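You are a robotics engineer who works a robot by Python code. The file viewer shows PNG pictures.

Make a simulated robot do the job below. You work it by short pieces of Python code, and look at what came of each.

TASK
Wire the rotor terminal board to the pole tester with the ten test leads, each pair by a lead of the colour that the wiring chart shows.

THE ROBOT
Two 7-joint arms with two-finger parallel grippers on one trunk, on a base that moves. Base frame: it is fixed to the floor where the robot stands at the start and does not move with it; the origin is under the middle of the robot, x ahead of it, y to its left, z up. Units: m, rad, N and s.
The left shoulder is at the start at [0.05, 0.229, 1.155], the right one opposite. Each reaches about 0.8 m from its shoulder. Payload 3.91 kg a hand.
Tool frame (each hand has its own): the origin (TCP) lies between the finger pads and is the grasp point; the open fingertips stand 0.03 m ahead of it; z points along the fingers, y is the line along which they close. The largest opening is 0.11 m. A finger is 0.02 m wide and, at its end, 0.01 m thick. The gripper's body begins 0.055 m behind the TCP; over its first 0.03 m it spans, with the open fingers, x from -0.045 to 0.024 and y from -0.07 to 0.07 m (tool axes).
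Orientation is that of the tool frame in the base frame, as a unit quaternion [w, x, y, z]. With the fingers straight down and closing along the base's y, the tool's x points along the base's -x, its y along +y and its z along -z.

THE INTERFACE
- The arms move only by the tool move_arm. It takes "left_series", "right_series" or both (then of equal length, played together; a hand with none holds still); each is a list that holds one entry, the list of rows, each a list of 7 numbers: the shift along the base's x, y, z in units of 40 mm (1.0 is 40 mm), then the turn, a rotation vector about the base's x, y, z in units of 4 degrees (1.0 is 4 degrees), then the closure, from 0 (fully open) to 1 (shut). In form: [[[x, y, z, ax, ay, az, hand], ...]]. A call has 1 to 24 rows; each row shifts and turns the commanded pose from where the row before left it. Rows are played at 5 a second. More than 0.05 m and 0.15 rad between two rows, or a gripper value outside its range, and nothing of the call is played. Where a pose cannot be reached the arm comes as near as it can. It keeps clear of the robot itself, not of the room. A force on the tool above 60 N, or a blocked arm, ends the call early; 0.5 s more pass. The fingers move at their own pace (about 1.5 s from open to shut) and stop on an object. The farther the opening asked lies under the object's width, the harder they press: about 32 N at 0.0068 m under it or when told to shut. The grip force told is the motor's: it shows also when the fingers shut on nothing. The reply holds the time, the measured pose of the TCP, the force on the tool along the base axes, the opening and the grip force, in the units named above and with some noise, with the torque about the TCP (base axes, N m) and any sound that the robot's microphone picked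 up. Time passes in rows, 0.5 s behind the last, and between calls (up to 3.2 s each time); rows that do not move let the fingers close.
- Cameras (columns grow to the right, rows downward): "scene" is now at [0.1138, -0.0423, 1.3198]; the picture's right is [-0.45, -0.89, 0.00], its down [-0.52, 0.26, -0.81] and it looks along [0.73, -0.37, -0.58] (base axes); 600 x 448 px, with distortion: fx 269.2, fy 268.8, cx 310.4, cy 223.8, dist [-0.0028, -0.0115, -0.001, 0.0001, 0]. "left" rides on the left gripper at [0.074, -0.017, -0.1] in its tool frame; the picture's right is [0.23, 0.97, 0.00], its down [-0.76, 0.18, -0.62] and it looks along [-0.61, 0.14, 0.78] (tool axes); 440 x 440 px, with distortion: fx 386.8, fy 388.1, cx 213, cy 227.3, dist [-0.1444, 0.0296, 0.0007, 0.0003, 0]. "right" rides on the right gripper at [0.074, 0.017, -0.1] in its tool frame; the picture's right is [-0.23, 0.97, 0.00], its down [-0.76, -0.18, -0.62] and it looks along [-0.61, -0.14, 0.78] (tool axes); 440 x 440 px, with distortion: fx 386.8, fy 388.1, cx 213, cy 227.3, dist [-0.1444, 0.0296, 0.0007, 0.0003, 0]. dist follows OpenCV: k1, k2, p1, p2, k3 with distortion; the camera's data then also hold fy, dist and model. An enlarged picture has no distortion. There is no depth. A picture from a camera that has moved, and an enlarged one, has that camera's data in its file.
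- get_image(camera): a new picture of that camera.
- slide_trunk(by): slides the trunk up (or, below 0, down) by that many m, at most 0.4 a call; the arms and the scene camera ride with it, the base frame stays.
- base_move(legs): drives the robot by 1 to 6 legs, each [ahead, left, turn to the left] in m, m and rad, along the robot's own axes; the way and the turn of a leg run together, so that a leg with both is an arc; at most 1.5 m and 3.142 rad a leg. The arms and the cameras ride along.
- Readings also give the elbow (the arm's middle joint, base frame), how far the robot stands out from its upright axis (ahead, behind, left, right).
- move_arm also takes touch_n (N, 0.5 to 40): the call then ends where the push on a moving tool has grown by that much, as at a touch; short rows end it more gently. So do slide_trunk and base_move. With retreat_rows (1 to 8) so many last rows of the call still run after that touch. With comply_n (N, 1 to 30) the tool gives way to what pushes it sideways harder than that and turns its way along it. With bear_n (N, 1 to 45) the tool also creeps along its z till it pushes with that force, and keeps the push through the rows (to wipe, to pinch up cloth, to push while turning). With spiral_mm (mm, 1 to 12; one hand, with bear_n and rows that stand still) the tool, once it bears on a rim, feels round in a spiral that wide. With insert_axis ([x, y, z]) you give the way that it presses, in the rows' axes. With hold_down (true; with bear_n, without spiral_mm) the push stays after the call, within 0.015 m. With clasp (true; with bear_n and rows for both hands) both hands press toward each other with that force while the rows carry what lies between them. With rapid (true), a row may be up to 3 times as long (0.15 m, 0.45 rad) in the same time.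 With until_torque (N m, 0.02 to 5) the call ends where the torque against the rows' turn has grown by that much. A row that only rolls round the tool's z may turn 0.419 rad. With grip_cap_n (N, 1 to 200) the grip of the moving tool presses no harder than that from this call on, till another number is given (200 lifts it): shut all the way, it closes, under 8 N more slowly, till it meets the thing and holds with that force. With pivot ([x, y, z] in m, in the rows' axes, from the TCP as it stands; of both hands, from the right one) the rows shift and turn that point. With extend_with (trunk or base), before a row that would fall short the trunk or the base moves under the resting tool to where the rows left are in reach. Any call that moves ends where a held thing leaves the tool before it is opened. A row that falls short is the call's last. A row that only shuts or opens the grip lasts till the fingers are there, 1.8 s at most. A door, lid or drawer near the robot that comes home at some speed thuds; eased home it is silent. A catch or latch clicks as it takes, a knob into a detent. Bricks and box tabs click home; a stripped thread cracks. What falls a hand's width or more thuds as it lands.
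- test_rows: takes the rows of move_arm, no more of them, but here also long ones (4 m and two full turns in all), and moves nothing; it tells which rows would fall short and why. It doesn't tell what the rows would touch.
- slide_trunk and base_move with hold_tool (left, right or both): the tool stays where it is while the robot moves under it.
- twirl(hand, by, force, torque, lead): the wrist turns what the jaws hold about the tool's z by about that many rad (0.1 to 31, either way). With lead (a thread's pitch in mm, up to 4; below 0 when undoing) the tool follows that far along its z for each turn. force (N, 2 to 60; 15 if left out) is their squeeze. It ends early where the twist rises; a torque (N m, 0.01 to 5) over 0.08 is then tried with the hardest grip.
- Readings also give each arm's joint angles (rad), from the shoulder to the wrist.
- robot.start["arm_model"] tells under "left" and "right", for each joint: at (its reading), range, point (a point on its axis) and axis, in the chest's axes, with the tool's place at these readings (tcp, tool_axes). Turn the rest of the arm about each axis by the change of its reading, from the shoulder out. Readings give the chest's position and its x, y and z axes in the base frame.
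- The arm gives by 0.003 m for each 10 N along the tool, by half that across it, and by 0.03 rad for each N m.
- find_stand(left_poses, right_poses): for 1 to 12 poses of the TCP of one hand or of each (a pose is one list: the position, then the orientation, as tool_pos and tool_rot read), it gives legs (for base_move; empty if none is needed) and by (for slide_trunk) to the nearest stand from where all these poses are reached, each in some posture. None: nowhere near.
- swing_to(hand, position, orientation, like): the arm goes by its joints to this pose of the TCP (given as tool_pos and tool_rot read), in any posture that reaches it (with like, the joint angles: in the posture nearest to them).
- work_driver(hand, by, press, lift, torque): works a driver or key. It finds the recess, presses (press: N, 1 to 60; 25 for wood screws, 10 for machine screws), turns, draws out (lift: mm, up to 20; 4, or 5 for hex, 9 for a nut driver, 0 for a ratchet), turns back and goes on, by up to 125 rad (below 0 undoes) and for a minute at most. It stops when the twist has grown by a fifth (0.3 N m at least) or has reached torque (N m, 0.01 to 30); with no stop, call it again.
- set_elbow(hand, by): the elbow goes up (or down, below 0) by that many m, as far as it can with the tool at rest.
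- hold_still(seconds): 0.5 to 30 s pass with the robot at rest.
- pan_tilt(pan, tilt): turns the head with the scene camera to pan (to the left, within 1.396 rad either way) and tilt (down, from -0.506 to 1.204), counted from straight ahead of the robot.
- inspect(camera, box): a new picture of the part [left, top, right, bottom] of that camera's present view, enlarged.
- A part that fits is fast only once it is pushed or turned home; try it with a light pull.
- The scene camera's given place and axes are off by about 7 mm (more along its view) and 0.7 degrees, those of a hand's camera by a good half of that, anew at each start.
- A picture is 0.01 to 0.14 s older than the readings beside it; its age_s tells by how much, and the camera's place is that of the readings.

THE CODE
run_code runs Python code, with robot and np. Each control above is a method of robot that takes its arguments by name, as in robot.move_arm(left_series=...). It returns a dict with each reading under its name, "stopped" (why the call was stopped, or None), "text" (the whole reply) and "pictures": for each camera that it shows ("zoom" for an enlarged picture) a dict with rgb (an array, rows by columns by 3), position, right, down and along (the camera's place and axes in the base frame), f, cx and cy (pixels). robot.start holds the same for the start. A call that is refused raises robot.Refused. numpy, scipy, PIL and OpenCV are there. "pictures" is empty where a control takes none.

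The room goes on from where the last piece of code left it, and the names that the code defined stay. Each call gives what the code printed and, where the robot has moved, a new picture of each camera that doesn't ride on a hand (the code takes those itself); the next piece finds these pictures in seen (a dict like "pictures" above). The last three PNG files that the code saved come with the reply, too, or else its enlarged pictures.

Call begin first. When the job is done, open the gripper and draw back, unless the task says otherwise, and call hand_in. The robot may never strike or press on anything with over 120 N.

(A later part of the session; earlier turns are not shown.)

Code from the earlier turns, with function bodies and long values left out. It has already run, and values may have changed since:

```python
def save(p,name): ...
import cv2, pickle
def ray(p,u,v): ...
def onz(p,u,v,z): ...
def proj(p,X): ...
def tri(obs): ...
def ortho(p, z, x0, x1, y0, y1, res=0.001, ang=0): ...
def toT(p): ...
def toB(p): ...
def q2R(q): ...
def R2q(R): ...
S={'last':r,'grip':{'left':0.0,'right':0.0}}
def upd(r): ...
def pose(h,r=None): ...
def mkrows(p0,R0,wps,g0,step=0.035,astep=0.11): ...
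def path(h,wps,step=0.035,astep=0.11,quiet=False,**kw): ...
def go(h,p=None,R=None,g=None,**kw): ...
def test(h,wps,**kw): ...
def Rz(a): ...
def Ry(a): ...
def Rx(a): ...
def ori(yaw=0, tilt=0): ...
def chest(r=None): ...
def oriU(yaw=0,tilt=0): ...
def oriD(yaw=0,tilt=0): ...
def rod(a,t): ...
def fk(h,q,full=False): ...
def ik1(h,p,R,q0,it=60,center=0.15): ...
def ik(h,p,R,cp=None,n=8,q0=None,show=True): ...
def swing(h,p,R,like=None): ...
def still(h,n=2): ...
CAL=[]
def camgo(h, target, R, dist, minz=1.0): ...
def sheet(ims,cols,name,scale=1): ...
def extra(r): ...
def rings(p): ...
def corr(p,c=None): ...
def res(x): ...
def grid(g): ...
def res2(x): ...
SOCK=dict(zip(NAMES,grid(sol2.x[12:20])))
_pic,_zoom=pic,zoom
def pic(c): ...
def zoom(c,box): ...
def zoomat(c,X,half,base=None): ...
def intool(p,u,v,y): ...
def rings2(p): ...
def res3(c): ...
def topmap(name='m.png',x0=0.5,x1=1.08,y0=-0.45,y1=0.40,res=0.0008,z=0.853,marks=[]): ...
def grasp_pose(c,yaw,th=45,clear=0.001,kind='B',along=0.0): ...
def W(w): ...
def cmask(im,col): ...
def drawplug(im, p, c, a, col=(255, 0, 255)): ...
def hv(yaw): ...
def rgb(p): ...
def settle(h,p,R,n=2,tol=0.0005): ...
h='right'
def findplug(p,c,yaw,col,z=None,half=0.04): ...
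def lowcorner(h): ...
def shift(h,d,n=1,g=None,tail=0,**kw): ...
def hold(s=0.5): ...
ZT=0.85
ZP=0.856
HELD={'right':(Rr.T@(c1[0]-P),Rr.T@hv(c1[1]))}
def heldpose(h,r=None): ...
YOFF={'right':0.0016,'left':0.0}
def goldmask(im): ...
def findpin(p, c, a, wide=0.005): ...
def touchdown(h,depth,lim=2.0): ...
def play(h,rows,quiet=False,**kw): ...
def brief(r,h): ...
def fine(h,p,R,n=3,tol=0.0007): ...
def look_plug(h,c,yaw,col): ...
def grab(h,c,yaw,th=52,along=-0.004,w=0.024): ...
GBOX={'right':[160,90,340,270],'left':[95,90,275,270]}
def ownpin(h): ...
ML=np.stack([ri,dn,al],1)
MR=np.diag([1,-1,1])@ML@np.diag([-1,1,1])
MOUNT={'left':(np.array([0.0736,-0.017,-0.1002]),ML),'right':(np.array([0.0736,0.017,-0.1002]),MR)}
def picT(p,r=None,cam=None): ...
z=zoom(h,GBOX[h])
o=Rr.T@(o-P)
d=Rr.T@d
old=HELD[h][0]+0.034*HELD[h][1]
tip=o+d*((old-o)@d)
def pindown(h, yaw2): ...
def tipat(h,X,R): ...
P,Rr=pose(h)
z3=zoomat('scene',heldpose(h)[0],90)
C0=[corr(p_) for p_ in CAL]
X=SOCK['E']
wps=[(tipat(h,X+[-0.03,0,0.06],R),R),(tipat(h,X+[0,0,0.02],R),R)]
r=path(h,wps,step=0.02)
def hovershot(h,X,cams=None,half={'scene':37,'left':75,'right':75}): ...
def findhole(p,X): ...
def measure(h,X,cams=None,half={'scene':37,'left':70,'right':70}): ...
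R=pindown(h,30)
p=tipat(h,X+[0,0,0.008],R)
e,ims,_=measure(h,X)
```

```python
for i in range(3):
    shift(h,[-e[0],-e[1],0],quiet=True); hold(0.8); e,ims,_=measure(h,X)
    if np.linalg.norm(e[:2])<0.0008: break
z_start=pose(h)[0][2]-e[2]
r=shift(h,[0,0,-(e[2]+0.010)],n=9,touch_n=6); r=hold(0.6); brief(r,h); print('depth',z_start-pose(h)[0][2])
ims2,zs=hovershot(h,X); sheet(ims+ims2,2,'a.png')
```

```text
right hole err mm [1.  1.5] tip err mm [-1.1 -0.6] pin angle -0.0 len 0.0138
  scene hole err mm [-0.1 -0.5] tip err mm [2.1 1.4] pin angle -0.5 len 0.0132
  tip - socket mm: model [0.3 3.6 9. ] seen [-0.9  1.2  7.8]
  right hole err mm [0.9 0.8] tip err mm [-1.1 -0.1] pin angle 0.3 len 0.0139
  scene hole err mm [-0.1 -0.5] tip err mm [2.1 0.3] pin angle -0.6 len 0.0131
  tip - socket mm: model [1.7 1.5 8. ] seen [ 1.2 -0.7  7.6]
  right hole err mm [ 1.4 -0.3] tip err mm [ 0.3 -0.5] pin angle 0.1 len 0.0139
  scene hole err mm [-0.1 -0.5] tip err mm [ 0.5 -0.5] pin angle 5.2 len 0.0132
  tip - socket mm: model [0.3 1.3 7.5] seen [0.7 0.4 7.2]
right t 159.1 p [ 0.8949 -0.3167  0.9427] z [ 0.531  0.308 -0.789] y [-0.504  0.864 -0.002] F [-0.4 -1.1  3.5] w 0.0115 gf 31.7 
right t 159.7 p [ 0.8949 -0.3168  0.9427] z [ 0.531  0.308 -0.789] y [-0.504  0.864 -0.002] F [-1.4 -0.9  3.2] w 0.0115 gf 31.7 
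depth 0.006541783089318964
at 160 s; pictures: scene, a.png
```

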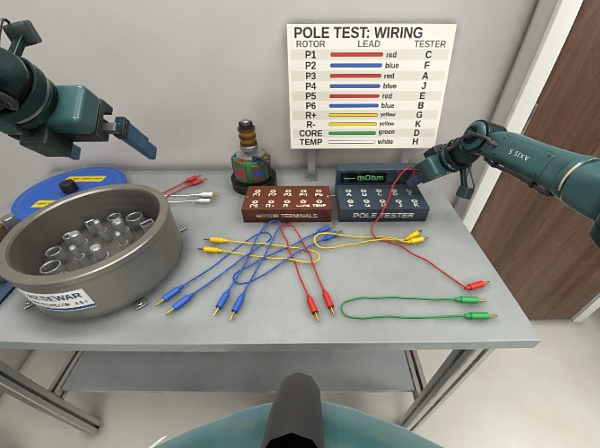

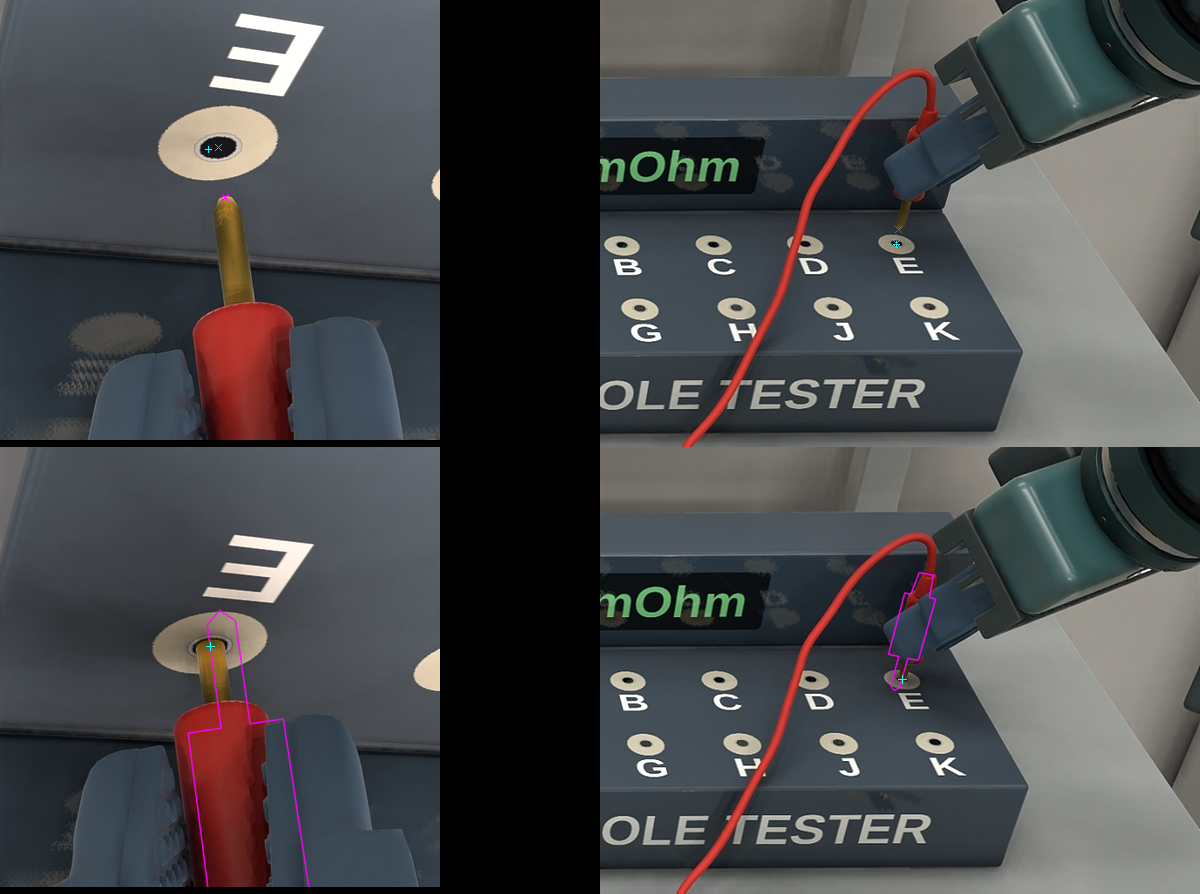

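```python
def campose(h): return _pic(h)['tool']
def heldpose(h,r=None):
    P,Rr=campose(h); return P+Rr@HELD[h][0],Rr@HELD[h][1]
def tipz(h):
    c_,a_=heldpose(h); return c_+a_*0.034
for i in range(8):
    r=shift(h,[0,0,-0.003],n=3,touch_n=12,quiet=True); extra(r); r=hold(0.6); F=toT(r[h+'_force']); print(((tipz(h)-X)*1000).round(1),F.round(1))
    if F[2]>15: break
ims2,zs=hovershot(h,X); sheet(zs,2,'a.png')
```

```text
[ 0.2  1.2 -8.2] [0.5 0.2 2.8]
[ -0.6   1.9 -11.8] [-2.8 -1.4  4.1]
[  1.1   0.8 -12.7] [-2.  -2.2  7.1]
[  1.    2.2 -14.8] [-1.8 -1.9  9.5]
   >> heard: snap
[ -0.4   0.  -17.9] [-3.4 -0.5  7.1]
[  0.1   1.2 -17.8] [-2.4 -1.1 12.9]
[  1.3   0.8 -18.2] [-3.9  0.4 15.6]
at 170 s; pictures: scene, a.png
```

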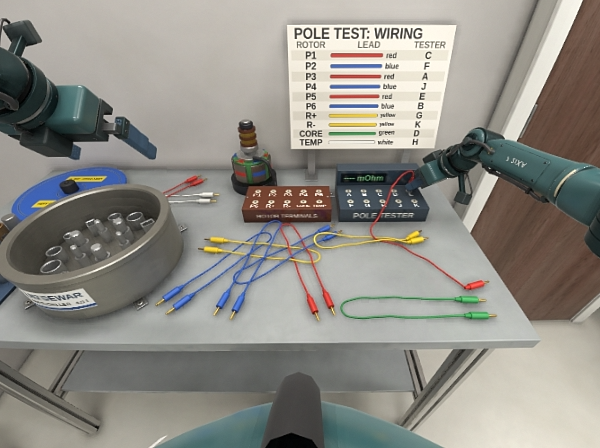

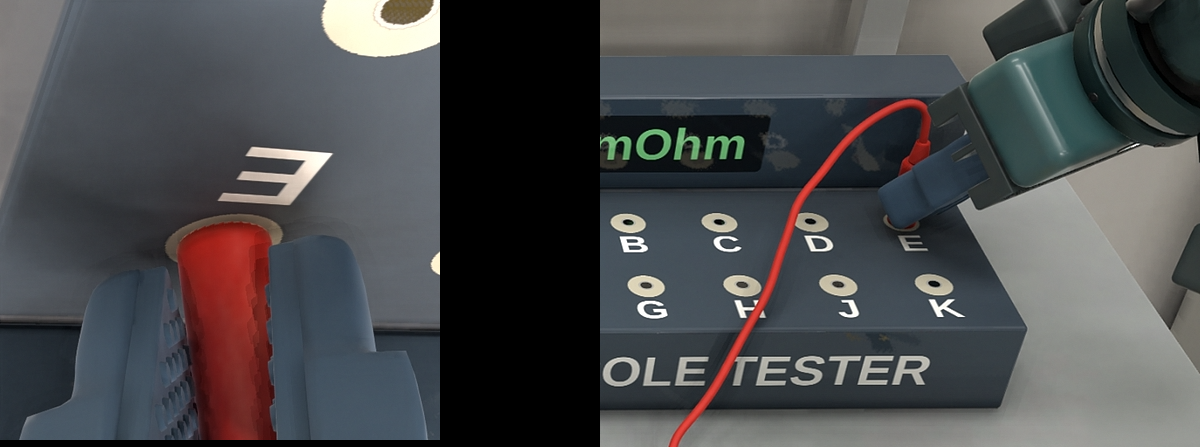

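```python
def release(h,back=0.05,up=0.05):
    shift(h,[0,0,0.0025],n=2,quiet=True); r=hold(0.5); print('F before opening',toT(r[h+'_force']).round(1))
    shift(h,[0,0,0],g=W(0.022),tail=2,quiet=True)
    P,Rr=pose(h); path(h,[(P-Rr[:,2]*back,Rr),(P-Rr[:,2]*back+[0,0,up],Rr)],step=0.015)
release(h)
z=zoomat('scene',X+[0,0,0.02],37); z2=pic(h)
sheet([drawplug(rgb(z),z,X+[0,0,0.016],[0,0,-1.]),z2],2,'a.png')
o=topmap(x0=0.5,x1=0.95,y0=-0.45,y1=0.1)
```

```text
F before opening [-4.6 -0.4 12.5]
right t 175.4 p [ 0.8688 -0.3328  1.0092] z [ 0.53   0.316 -0.787] y [-0.506  0.862  0.005] F [-0.1  0.4  1.1] w 0.0217 gf 0.1
at 175 s; pictures: scene, a.png, m.png
```

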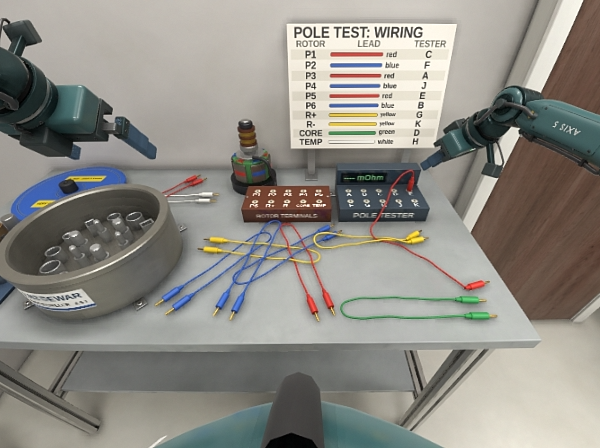

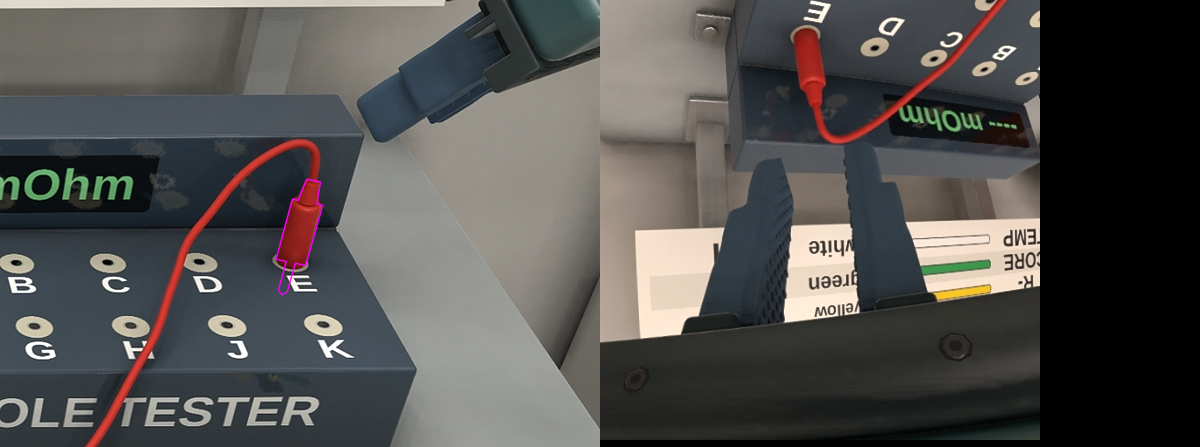

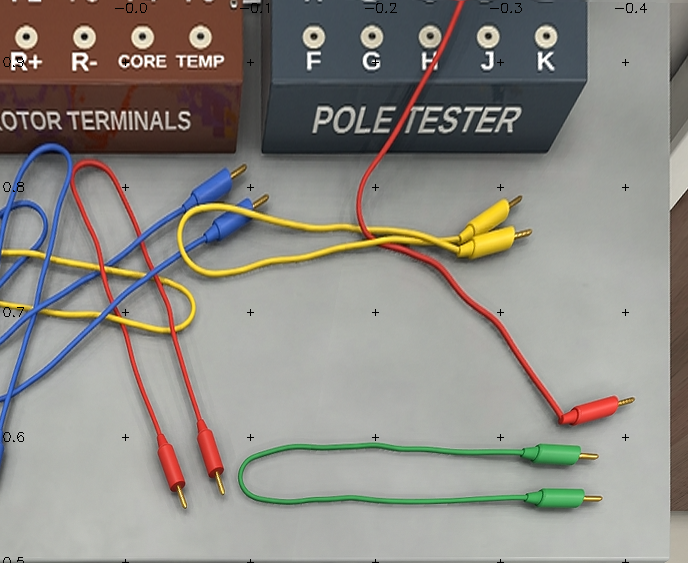

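```python
z=zoomat('scene',[0.76,-0.24,0.853],37); z2=zoomat('scene',[0.63,-0.35,0.853],37); sheet([z,z2],2,'a.png')
```

```text
at 175 s; pictures: a.png
```

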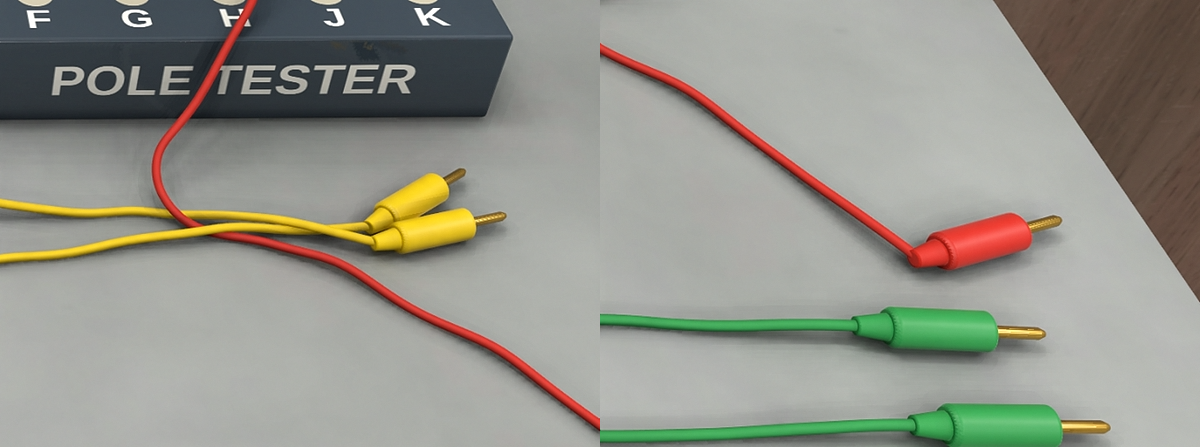

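```python
h='right'
wps=[([0.78,-0.33,1.0],oriD(60,15)),([0.765,-0.32,0.93],oriU(-80,0),W(0.04))]
print(test(h,wps)['text']); r=path(h,wps); print(r['right_joint angles']); hold(0.5)
z=zoomat(h,[0.765,-0.3,ZP],100); 
def orthogrid(p,c,half=0.05,z=None,res=0.00025,step=0.01):
    z=z or ZP; c=np.round(np.array(c[:2])/step)*step; o=ortho(p,z,c[0]-half,c[0]+half,c[1]-half,c[1]+half,res)
    n=int(round(half/step))
    for i in range(-n,n+1):
        for j in range(-n,n+1): cv2.circle(o,(int((half-j*step)/res),int((half-i*step)/res)),1,(0,0,0),-1)
        if i%2==0:
            cv2.putText(o,'%.2f'%(c[0]+i*step),(1,int((half-i*step)/res)+4),0,0.35,(255,255,255),1); cv2.putText(o,'%.2f'%(c[1]+i*step),(int((half-i*step)/res)-16,10),0,0.35,(255,255,255),1)
    return o
sheet([z,orthogrid(z,[0.77,-0.3])],2,'a.png')
```

```text
every row is in reach
right t 178.5 p [ 0.7642 -0.3197  0.9326] z [ 0.009 -0.005 -1.   ] y [-0.985 -0.175 -0.008] F [-0.1 -0.9  0.6] w 0.0397 gf 0.1 
[1.628, 0.63, -1.785, 1.073, -1.449, 1.429, 1.827]
at 179 s; pictures: scene, a.png
```

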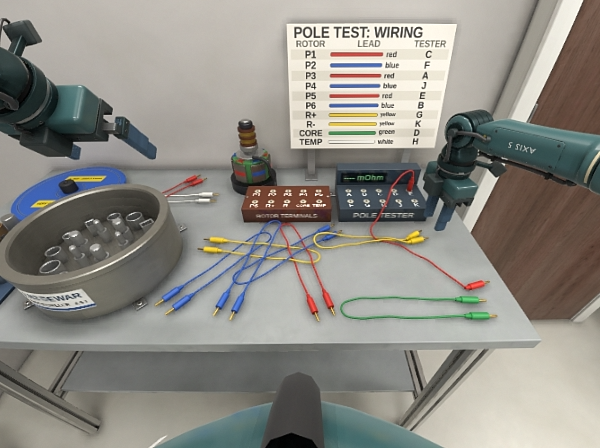

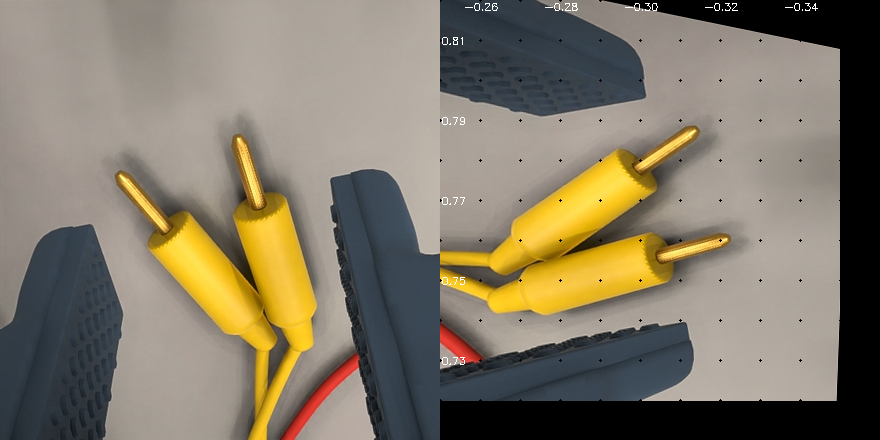

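```python
def vgrab(h,xy,yaw,w,ztouch=True,zc=None):
    R=oriU(yaw,0); p=np.array([xy[0],xy[1],ZT+0.03])-R[:,1]*YOFF[h]
    go(h,p+[0,0,0.03],R,W(w),quiet=True); still(h,2); go(h,p+[0,0,0.012],R,quiet=True); hold(0.5)
    touchdown(h,0.014)
    if lowcorner(h)>ZT+0.0045: print('too high'); return False
    shift(h,[0,0,0.0008],quiet=True); shift(h,[0,0,0],g=1.0,tail=2,quiet=True); r=hold(0.5); brief(r,h); return True
YOFF['right']=0.001
ok=vgrab(h,(0.7587,-0.316),-77,0.013)
shift(h,[0,0,0.02],n=2)
save(zoom(h,[120,90,340,310]),'z0.png')
```

```text
touch: corner z 0.8497 F [ 0.3 -2.5  3.3]
right t 188.1 p [ 0.7611 -0.3127  0.8801] z [-0.001 -0.002 -1.   ] y [-0.974 -0.225  0.001] F [ 0.2 -0.4  0.9] w 0.0025 gf 32.1 
right t 189.0 p [ 0.7603 -0.3159  0.9   ] z [-0.001 -0.002 -1.   ] y [-0.974 -0.225  0.001] F [ 0.1 -0.1 -0.1] w 0.0025 gf 32.0
at 189 s; pictures: scene, z0.png
```

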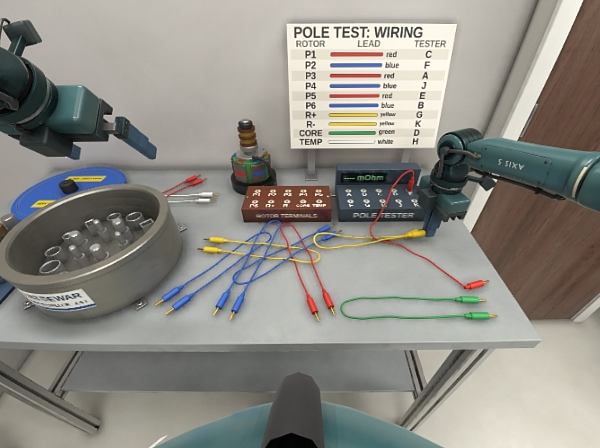

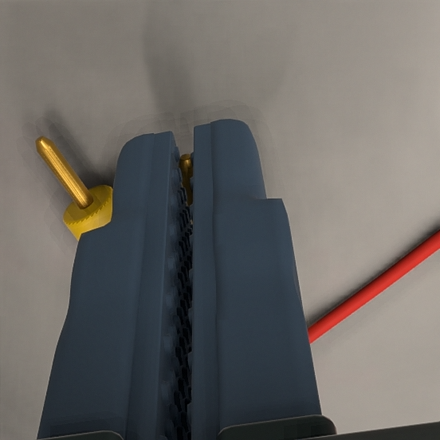

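```python
for xy,yw in [((0.67,-0.13),-110),((0.67,-0.13),-130),((0.66,-0.10),-130)]:
    p,R=grasp_pose(xy,yw,52); print(xy,yw); ik('left',p,R,n=3)
HELD['left']=HELD['right']
for n in ('R-','P5','P1','TEMP'):
  for yw in (0,-25):
    R=pindown('left',yw); print(n,yw); ik('left',tipat('left',SOCK[n]-[0,0,0.018],R),R,n=2)
```

```text
(0.67, -0.13) -110
   left [ 1.17  0.16 -1.37  1.   -1.09  1.14 -1.35] margin 0.57 elbow [0.51 0.23 1.03] cur
   left [ 1.04  0.11 -1.08  1.    1.77 -1.28  1.84] margin 0.51 elbow [0.49 0.22 1.  ] 
(0.67, -0.13) -130
   left [ 1.28 -0.19 -1.42  0.3  -0.97  1.59 -1.86] margin 0.21 elbow [0.51 0.12 1.06] cur
   left [ 1.22 -0.21 -1.04  0.3   1.78 -1.64  1.3 ] margin 0.19 elbow [0.51 0.12 1.06] 
(0.66, -0.1) -130
   left [ 1.26  0.02 -1.47  0.65 -0.93  1.5  -1.75] margin 0.43 elbow [0.52 0.19 1.06] cur
   left [ 1.16 -0.01 -1.14  0.65  1.88 -1.6   1.44] margin 0.40 elbow [0.51 0.18 1.03] 
R- 0
   left [ 1.32  0.22 -1.36  1.14  0.75 -1.21  0.99] margin 0.62 elbow [0.52 0.25 1.08] 
   left [ 1.58  0.21 -1.83  1.14 -2.07  1.   -1.98] margin 0.61 elbow [0.53 0.25 1.15] cur
R- -25
   left [ 1.29  0.33 -1.3   1.17  1.   -1.01  0.42] margin 0.73 elbow [0.51 0.28 1.07] 
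P5 0
   left none
P5 -25
   left [ 1.38 -0.12 -1.29  0.47  1.12 -0.89  0.17] margin 0.29 elbow [0.52 0.14 1.1 ] 
P1 0
   left [ 1.55  0.29 -1.79  0.94 -1.95  0.88 -2.28] margin 0.69 elbow [0.53 0.27 1.14] cur
   left [ 1.33  0.28 -1.29  0.94  0.84 -1.07  0.72] margin 0.69 elbow [0.52 0.27 1.08] 
P1 -25
   left [ 1.31  0.36 -1.24  0.88  1.2  -0.94  0.06] margin 0.76 elbow [0.51 0.29 1.08] 
TEMP 0
   left [ 1.35 -0.04 -1.39  0.89  0.73 -1.19  1.02] margin 0.36 elbow [0.53 0.17 1.08] 
   left [ 1.55 -0.05 -1.82  0.89 -2.04  1.03 -1.98] margin 0.35 elbow [0.53 0.17 1.14] cur
TEMP -25
   left [ 1.32  0.1  -1.33  0.99  0.95 -1.01  0.5 ] margin 0.51 elbow [0.53 0.21 1.08]
at 189 s; pictures: none, as the robot has not moved
```

```python
def vput(h,xy,yaw,w=0.02,up=0.06,z=0.0015):
    R=oriU(yaw,0); p=np.array([xy[0],xy[1],ZT+0.03+z])
    go(h,p+[0,0,0.012],R,step=0.02,quiet=True); hold(0.5); go(h,p,R,step=0.003,touch_n=4,quiet=True); 
    shift(h,[0,0,0],g=W(w),tail=2,quiet=True); shift(h,[0,0,up],n=3)
yw=-112; xy=np.array([0.665,-0.125])+0.028*hv(yw)[:2]
wps=[([0.70,-0.27,0.91],oriU(-95,0)),([xy[0],xy[1],0.905],oriU(yw,0))]
print(test(h,wps)['text']); path(h,wps,step=0.015)
vput(h,xy,yw)
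go(h,[0.63,-0.33,0.98],oriU(-85,25))
o=topmap(x0=0.5,x1=0.95,y0=-0.45,y1=0.1)
```

```text
every row is in reach
right t 193.1 p [ 0.6585 -0.1496  0.9043] z [-0.001  0.001 -1.   ] y [-0.928  0.373  0.002] F [ 0.7 -0.  -0.9] w 0.0025 gf 32.1 
right t 197.5 p [ 0.6539 -0.1513  0.942 ] z [ 0.003  0.    -1.   ] y [-0.926  0.377 -0.003] F [-0.3 -0.2  0.8] w 0.0203 gf 0.1 
right t 199.2 p [ 0.6273 -0.3316  0.9802] z [ 0.038 -0.417 -0.908] y [-0.996 -0.086 -0.002] F [-0.3 -0.2  0.5] w 0.0203 gf 0.0
at 199 s; pictures: scene, m.png
```

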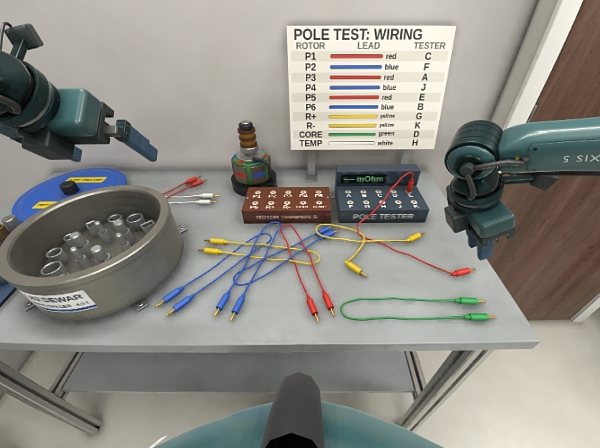

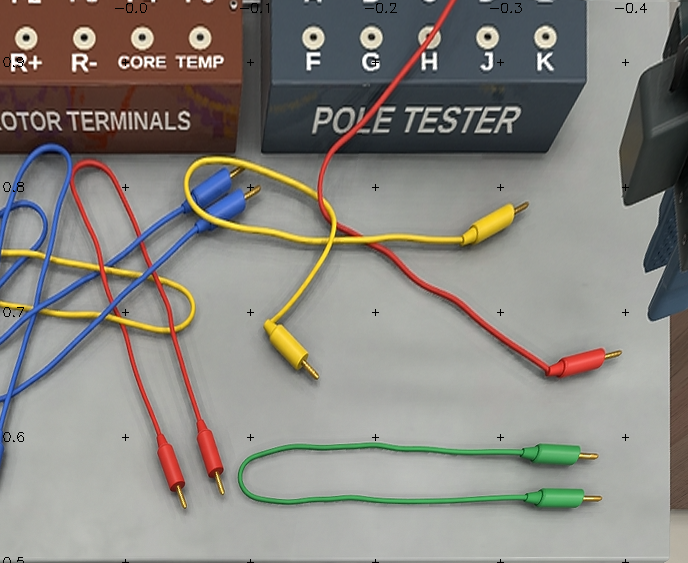

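```python
wps=[([0.67,-0.16,0.96],oriU(-120,0),W(0.045)),([0.672,-0.131,0.925],oriU(-140,0))]
print(test(h,wps)['text']); r=path(h,wps); hold(0.5)
c,yaw,im0=look_plug(h,(0.672,-0.131),-140,'yellow')
z=zoomat('scene',[0.77,-0.17,0.853],37); sheet([im0,z],2,'a.png')
```

```text
right hand would fall short: row 5 (row 5: joint 3, 7 at its end (1 is at the shoulder); short by 0.024 m and 0.175 rad; another posture of the arm reaches the last pose; with extend_with the robot looks for a place from which the rows are in reach)
   >> right hand out of reach, approached as far as the arm can: row 10 (row 10: joint 3, 7 at its end (1 is at the shoulder); short by 0.012 m and 0.087 rad)
right t 201.6 p [ 0.6718 -0.1431  0.9445] z [-0.004 -0.001 -1.   ] y [-0.768  0.64   0.003] F [-0.2  0.6  0.1] w 0.0445 gf 0.1 
plug [ 0.6721 -0.1298] yaw -136.7 len 0.0355 wid 0.0127
 by tip [ 0.6705 -0.1314] diff mm [-0.7 -0.8]
at 202 s; pictures: scene, a.png
```

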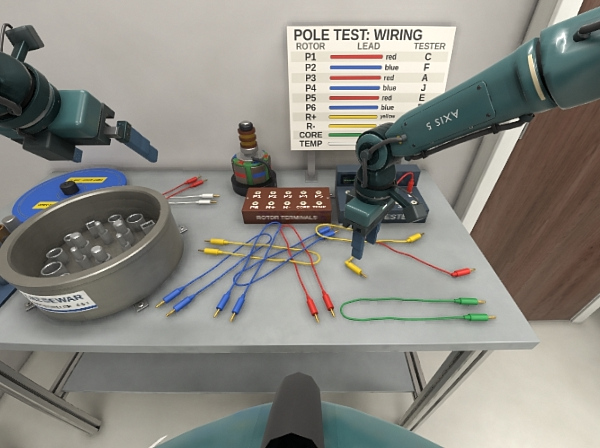

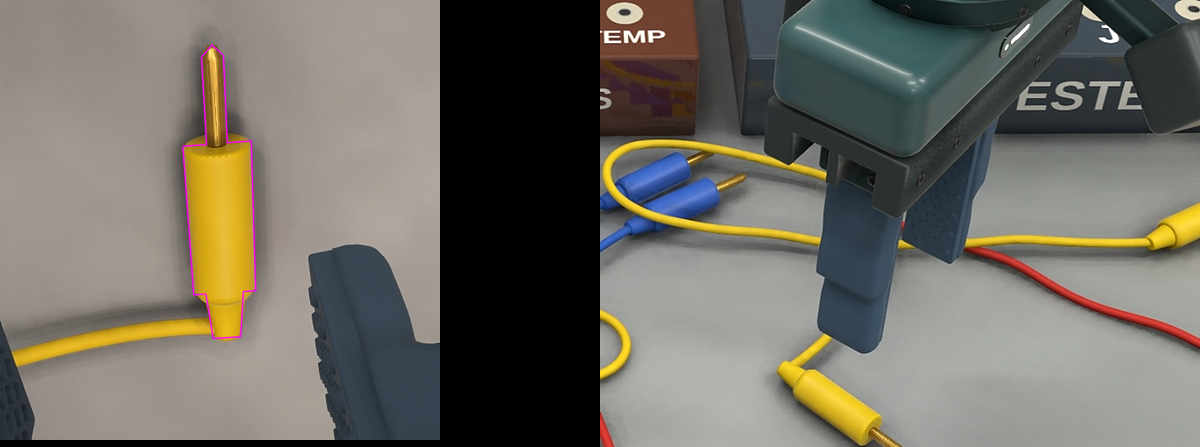

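```python
def safe(h,wps,**kw):
    t=test(h,wps)['text']
    if 'every row is in reach' not in t: print(t); raise RuntimeError('short')
    return path(h,wps,**kw)
safe(h,[([0.67,-0.15,0.96],oriU(-45,0)),([c[0],c[1],0.94],oriU(yaw+180,0))]); print(S['last']['right_joint angles'])
ok=vgrab(h,c[:2],yaw+180,0.03)
shift(h,[0,0,0.025],n=2)
safe(h,[([0.69,-0.24,0.915],oriU(80,0)),([0.712,-0.345,0.905],oriU(100,0))],step=0.015); print(S['last']['right_joint angles'])
```

```text
right t 208.6 p [ 0.6717 -0.1327  0.94  ] z [ 0.008 -0.002 -1.   ] y [ 0.69  -0.723  0.007] F [-0.1  0.3  0.8] w 0.0445 gf 0.0 
[1.824, 0.417, -2.014, 1.539, -1.323, 1.248, 0.267]
touch: corner z 0.8492 F [ 0.3 -0.6  2.7]
right t 218.5 p [ 0.6692 -0.1305  0.8792] z [-0.002  0.003 -1.   ] y [ 0.685 -0.729 -0.004] F [ 0.4 -0.1  0.9] w 0.0117 gf 31.7 
right t 219.3 p [ 0.6696 -0.1308  0.9046] z [-0.002  0.003 -1.   ] y [ 0.685 -0.729 -0.004] F [-0.  -0.2  0.2] w 0.0117 gf 31.5 
right t 222.9 p [ 0.7138 -0.3452  0.9057] z [-0.001  0.003 -1.   ] y [ 0.986  0.169 -0.   ] F [ 0.6 -0.2  0.2] w 0.0117 gf 32.0 
[1.723, 0.792, -2.011, 1.344, -1.381, 1.276, -1.244]
at 223 s; pictures: scene
```

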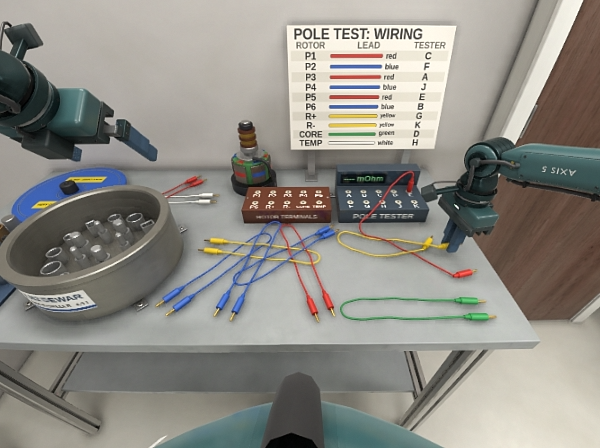

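```python
z=zoomat('scene',[0.74,-0.26,0.86],50); z2=pic(h); sheet([z,z2],2,'a.png')
```

```text
at 226 s; pictures: a.png
```

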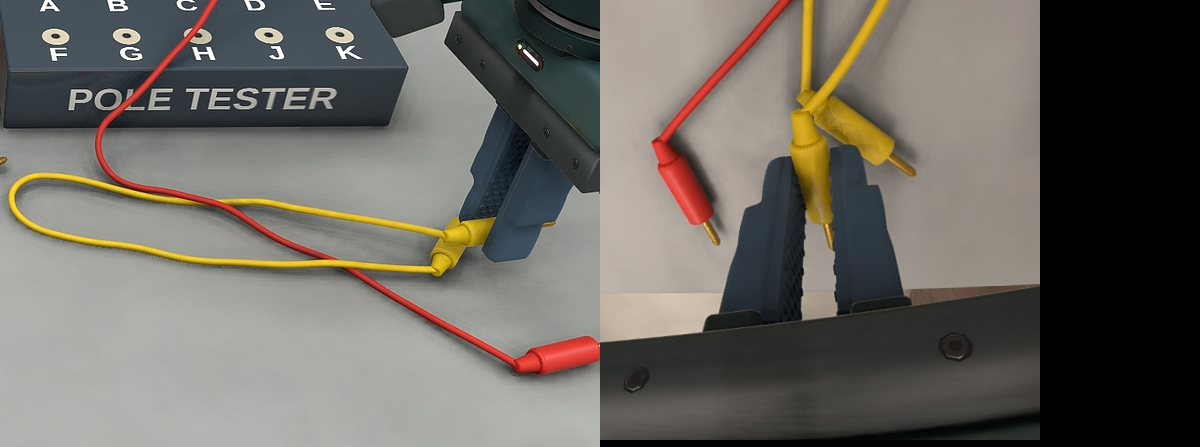

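```python
safe(h,[([0.778,-0.335,0.905],oriU(100,0))],step=0.012)
vput(h,(0.778,-0.335),100,w=0.026,up=0.08)
safe(h,[([0.68,-0.36,1.02],oriU(20,10)),([0.64,-0.38,1.06],oriU(-30,40))])
o=topmap(x0=0.5,x1=0.95,y0=-0.45,y1=0.1)
```

```text
right t 228.4 p [ 0.7761 -0.334   0.9026] z [ 0.003 -0.006 -1.   ] y [0.984 0.177 0.002] F [-0.5 -0.5 -0.3] w 0.0117 gf 32.2 
right t 233.3 p [ 0.7765 -0.3352  0.9616] z [-0.004  0.002 -1.   ] y [ 0.985  0.173 -0.003] F [0.3 0.5 0. ] w 0.0264 gf 0.1 
right t 238.2 p [ 0.6414 -0.3805  1.0614] z [ 0.558 -0.322 -0.765] y [-0.5   -0.866 -0.001] F [-0.5 -1.1 -0.4] w 0.0264 gf 0.0
at 238 s; pictures: scene, m.png
```

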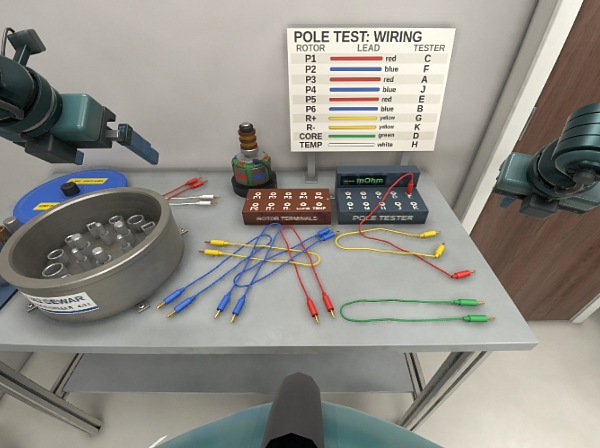

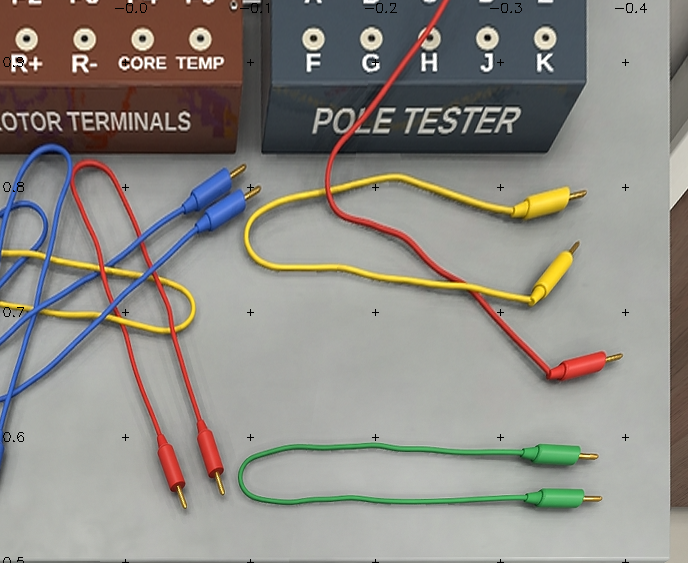

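```python
def pick(h,c,yaw,col,th=52,via=[],w=0.024,lift=0.04,along=-0.004):
    p,R=grasp_pose(c,yaw,th); safe(h,via+[(p+[0,0,0.08],R,W(0.045)),(p+[0,0,0.035],R)],quiet=True); hold(0.6)
    c2,yaw2,im0=look_plug(h,c,yaw,col)
    if c2 is None or np.linalg.norm(c2[:2]-np.array(c[:2]))>0.012 or abs((yaw2-yaw+180)%360-180)>15:
        sheet([im0],1,'a.png'); raise RuntimeError('plug not where expected')
    z1=grab(h,c2,yaw2,th=th,w=w,along=along)
    if z1 is None: sheet([im0,zoom(h,GBOX[h])],2,'a.png'); raise RuntimeError('no grab')
    shift(h,[0,0,lift],n=4); hold(0.5); z2,f=ownpin(h); S['pinpx']=f
    return [im0,drawplug(rgb(z2),z2,*heldpose(h))]
ims=pick('right',(0.731,-0.341),-35,'yellow'); print(S['last']['right_joint angles']); sheet(ims,2,'a.png')
```

```text
plug [ 0.7263 -0.338 ] yaw -38.3 len 0.0373 wid 0.0128
 by tip [ 0.7266 -0.3385] diff mm [-0.7  0.3]
touch: corner z 0.8496 F [ 0.7 -1.1  2.9]
right t 250.3 p [ 0.7118 -0.3269  0.8767] z [ 0.62  -0.487 -0.615] y [-0.618 -0.786 -0.001] F [-0.5 -0.1  3.4] w 0.0116 gf 32.3 
held (array([-0.0039,  0.    ,  0.0277]), array([0.6138, 0.    , 0.7895])) tip px [115.7  49.1] [-0.144 -0.99 ] corner ahead 0.0103
right t 251.6 p [ 0.7114 -0.3261  0.9176] z [ 0.62  -0.487 -0.615] y [-0.618 -0.786 -0.001] F [-0.3  1.6 -0.9] w 0.0116 gf 31.9 
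own tip px (array([115.9,  49.1]), array([-0.144, -0.99 ]), np.float64(0.0125)) pred [115.7  49.1]
[1.7, 0.763, -2.145, 1.883, -2.529, 1.421, 2.077]
at 252 s; pictures: scene, a.png
```

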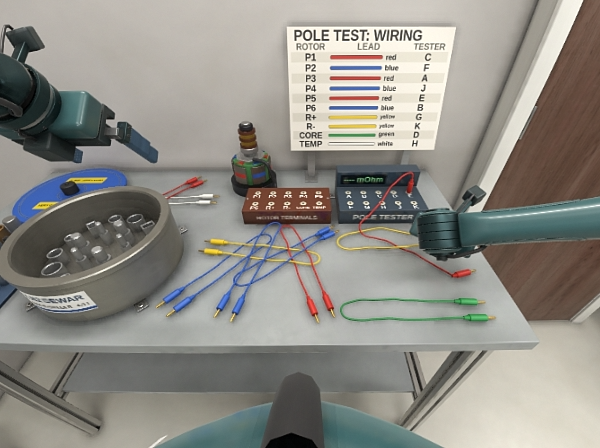

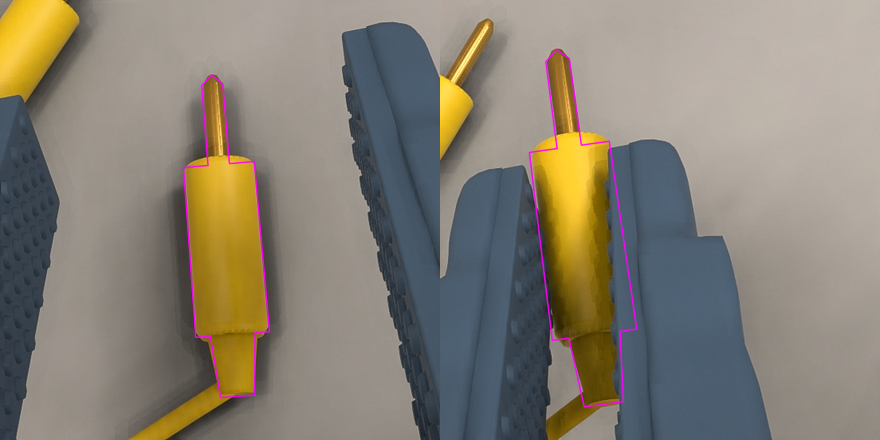

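```python
YOFF['right']=0.0003
def align(h,name,yaw2,via=[],cams=None,above=0.05):
    X=SOCK[name]; R=pindown(h,yaw2)
    safe(h,via+[(tipat(h,X+[0,0,above],R),R),(tipat(h,X+[0,0,0.02],R),R),(tipat(h,X+[0,0,0.008],R),R)],step=0.02,quiet=True); hold(0.8)
    for i in range(3):
        e,ims,used=measure(h,X,cams)
        if np.linalg.norm(e[:2])<0.0008 or used==0 or i==2: break
        shift(h,[-e[0],-e[1],0],quiet=True); hold(0.8)
    S['e']=e; S['used']=used; print(S['last'][h+'_joint angles']); return ims
h='right'; R=pindown(h,35)
ims=align(h,'R-',35,via=[([0.69,-0.27,0.97],oriU(-60,25)),([0.68,-0.17,0.99],oriD(75,15)),(tipat(h,[0.75,-0.04,0.95],R),R)])
sheet(ims,2,'a.png')
```

```text
right hole err mm [0.3 0.3] tip err mm [ 0.1 -0.2] pin angle -0.3 len 0.0129
  scene hole err mm [-0.2 -0.6] tip err mm [-2.6  0.2] pin angle 19.4 len 0.0217
  tip - socket mm: model [1.4 0.6 5.6] seen [3.4 1.9 3.7]
  right hole err mm [0.6 0.1] tip err mm [ 0.1 -0.4] pin angle -0.1 len 0.0131
  scene hole err mm [-0.2 -0.5] tip err mm [-2.4 -1.2] pin angle 21.7 len 0.0208
  tip - socket mm: model [-1.4 -0.   5.9] seen [1.  1.1 4.1]
  right hole err mm [0.5 0.5] tip err mm [ 0.3 -0.1] pin angle 0.3 len 0.0127
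  scene hole err mm [-0.1 -0.6] tip err mm [-2.6 -0.7] pin angle 21.1 len 0.0214
  tip - socket mm: model [-3.9 -1.6  6.7] seen [-1.7 -0.3  4.7]
[1.016, -0.225, -0.387, 0.925, -2.822, 1.272, 3.007]
at 264 s; pictures: scene, a.png
```

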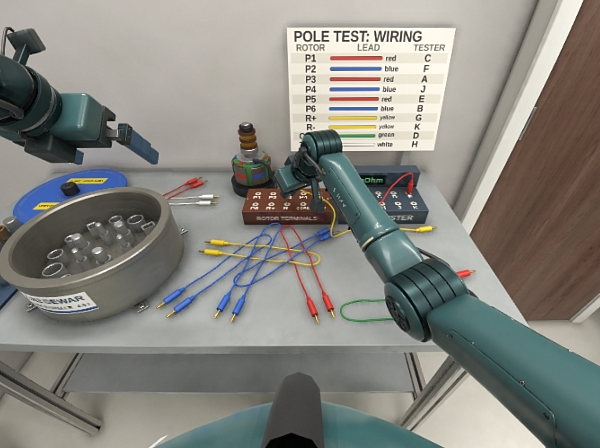

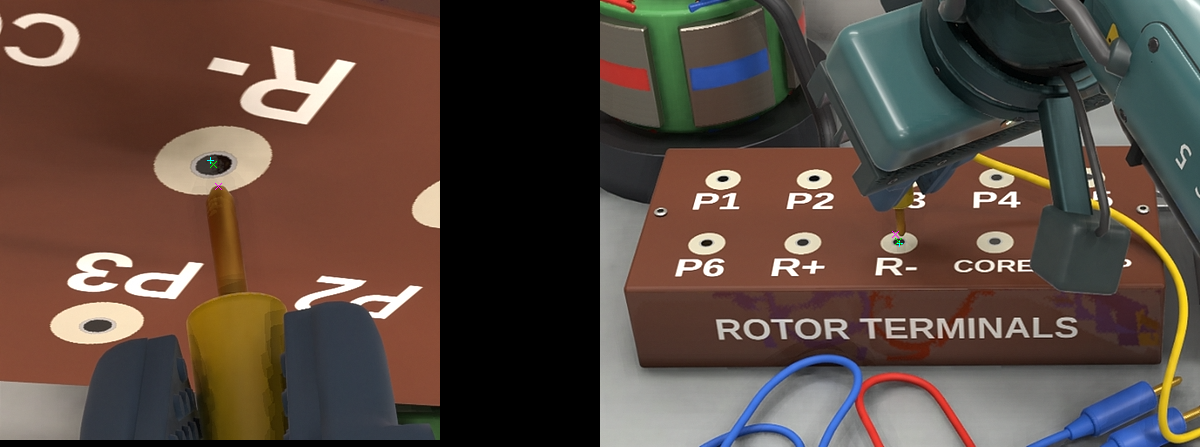

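```python
def measure(h,X,cams=None,half={'scene':37,'left':70,'right':70},zfix=None):
    ims=[]; A=np.zeros((3,3)); b=np.zeros(3); c_,a_=heldpose(h); t0=c_+a_*0.034
    if zfix is not None: t0[2]=X[2]+zfix
    Wp=np.diag([1/0.003**2,1/0.003**2,1/(0.0008 if zfix is None else 0.0002)**2]); A+=Wp; b+=Wp@t0; used=0
    for cam in cams or (h,'scene'):
        z=zoomat(cam,(t0+X)/2+[0,0,0.008],half[cam]); im=rgb(z); ho=findhole(z,X); f=findpin(z,c_,a_); pr_=proj(z,X)[0]
        if ho is not None: cv2.drawMarker(im,tuple(np.round(ho).astype(int).tolist()),(0,255,0),1,7,1)
        if f is not None: cv2.drawMarker(im,tuple(np.round(f[0]).astype(int).tolist()),(255,0,255),1,7,1)
        sc=z['f']/((X-z['position'])@z['along']); ims.append(im)
        tp=proj(z,t0)[0]
        if f is not None:
            e=proj(z,np.array([t0,t0-a_*0.018])); e=e[0]-e[1]; e/=np.linalg.norm(e); ang=np.degrees(np.arcsin(e[0]*f[1][1]-e[1]*f[1][0]))
            good=abs(ang)<8 and 0.008<f[2]<0.018 and np.linalg.norm(f[0]-tp)/sc<0.0035
        else: good=False; ang=np.nan
        if cam==h and not good and ho is not None: print('   own pin not seen well (%.1f deg), using the model'%ang); tp_=proj(z,c_+a_*0.034)[0]
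        elif ho is None or not good: print('  ',cam,'unused'); continue
        else: tp_=f[0]
        o,d=ray(z,*(tp_-(ho-pr_))); M=(np.eye(3)-np.outer(d,d))/(0.0003 if cam!='scene' else 0.0007)**2; A+=M; b+=M@o; used+=1
        print('  ',cam,'hole err',((ho-pr_)/sc*1000).round(1),'tip err',((tp_-tp)/sc*1000).round(1),'angle %.1f'%ang)
    t=np.linalg.solve(A,b); print('  tip - socket mm: model',((t0-X)*1000).round(1),'seen',((t-X)*1000).round(1))
    return t-X,ims,used
def enter(h,name):
    X=SOCK[name]; e=S['e']; d=e[2]+0.008
    r=shift(h,[0,0,-d],n=int(d/0.002),touch_n=7,quiet=True); r=hold(0.6); t=tipz(h)-X
    print(' enter: tip mm',(t*1000).round(1),'F',toT(r[h+'_force']).round(1),'stopped' if r['stopped'] else ''); return t[2]<-0.0035
def push(h,name):
    X=SOCK[name]; snap=False
    for i in range(9):
        r=shift(h,[0,0,-0.003 if snap or i>0 else -0.006],n=3,touch_n=12,quiet=True); t1=r['text']; r=hold(0.5); F=toT(r[h+'_force']); t=tipz(h)-X
        heard=[l for l in (t1+'\n'+r['text']).split('\n') if 'heard' in l]; snap|=any('snap' in l for l in heard)
        print(' push',(t*1000).round(1),F.round(1),*heard)
        if (snap and F[2]>10) or F[2]>19: break
    return snap
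X=SOCK['R-']
for i in range(3):
    e,ims,used=measure(h,X)
    if np.linalg.norm(e[:2])<0.0008 or i==2: break
    shift(h,[-e[0],-e[1],0],quiet=True); hold(0.8)
S['e']=e
if enter(h,'R-'): ok=push(h,'R-')
ims2,zs=hovershot(h,X); sheet(ims+zs,2,'a.png')
```

```text
right hole err [0.5 0.5] tip err [ 0.3 -0.1] angle 0.4
   scene unused
  tip - socket mm: model [-3.9 -1.5  6.7] seen [-4.8 -2.1  6.6]
   right hole err [ 0.2 -0.5] tip err [ 0.3 -0.3] angle 0.3
   scene unused
  tip - socket mm: model [ 0.1 -0.5  5.8] seen [ 0.3 -0.4  5.8]
 enter: tip mm [ 1.1  0.7 -4.8] F [-2.6  0.7  1.4] 
 push [  0.8  -0.9 -10.9] [-5.2  0.7  2.3]
 push [  0.2  -0.  -12.3] [-4.4  1.1  5.3]
 push [  0.1  -0.2 -12.7] [-4.4 -1.5  6.2]
 push [  0.7   0.3 -14.2] [-4.8 -0.4  8.6]
 push [  0.6   1.  -18. ] [-5.7 -0.9  7.7] heard: snap
 push [  1.8   0.6 -17.9] [-7.8 -2.8 11.4]
at 280 s; pictures: scene, a.png
```

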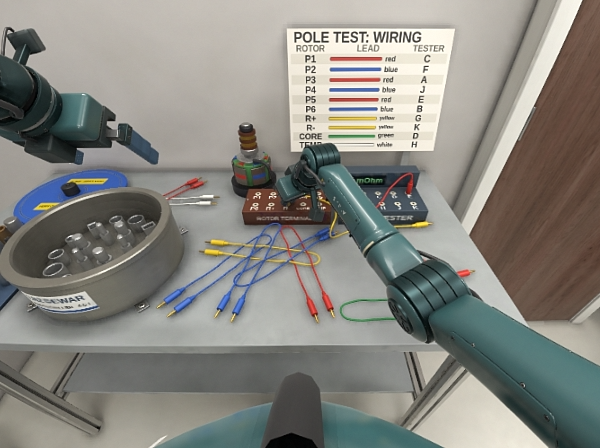

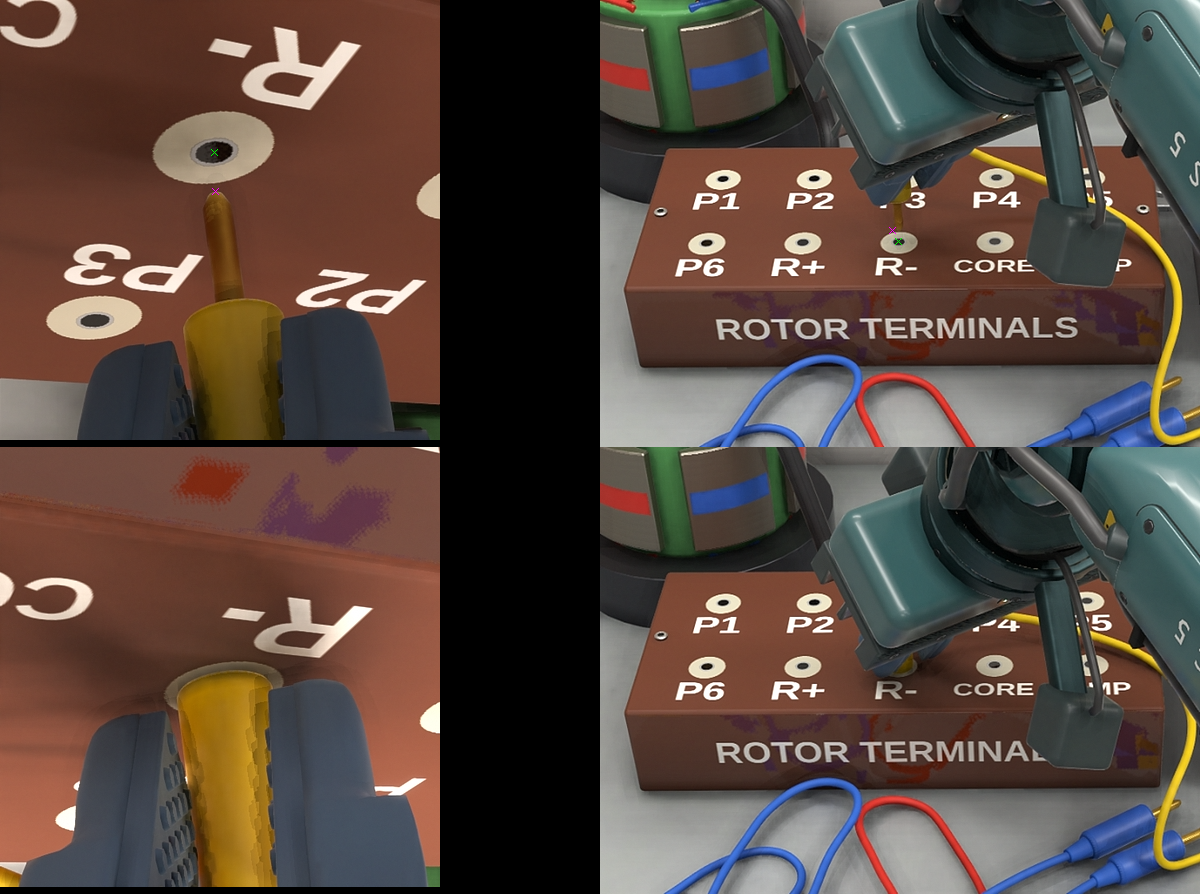

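```python
def release(h,back=0.05,up=0.05):
    P,Rr=pose(h); shift(h,-Rr[:,2]*0.003+[0,0,0.001],n=2,quiet=True); r=hold(0.5); print('F before opening',toT(r[h+'_force']).round(1))
    shift(h,[0,0,0],g=W(0.022),tail=2,quiet=True)
    P,Rr=pose(h); path(h,[(P-Rr[:,2]*back,Rr),(P-Rr[:,2]*back+[0,0,up],Rr)],step=0.015,quiet=True)
release(h)
safe(h,[([0.72,-0.2,1.06],oriD(60,20)),([0.64,-0.38,1.04],oriU(-70,30))]); print(S['last']['right_joint angles'])
o=topmap(x0=0.5,x1=1.05,y0=-0.45,y1=0.2)
```

```text
F before opening [1.4 1.7 7.9]
right t 288.9 p [ 0.6401 -0.3823  1.0368] z [ 0.177 -0.47  -0.865] y [-0.938 -0.347 -0.003] F [ 0.1 -0.5 -0.8] w 0.0214 gf 0.1 
[1.702, 1.018, -1.597, 1.901, -1.953, 1.878, 2.011]
at 289 s; pictures: scene, m.png
```

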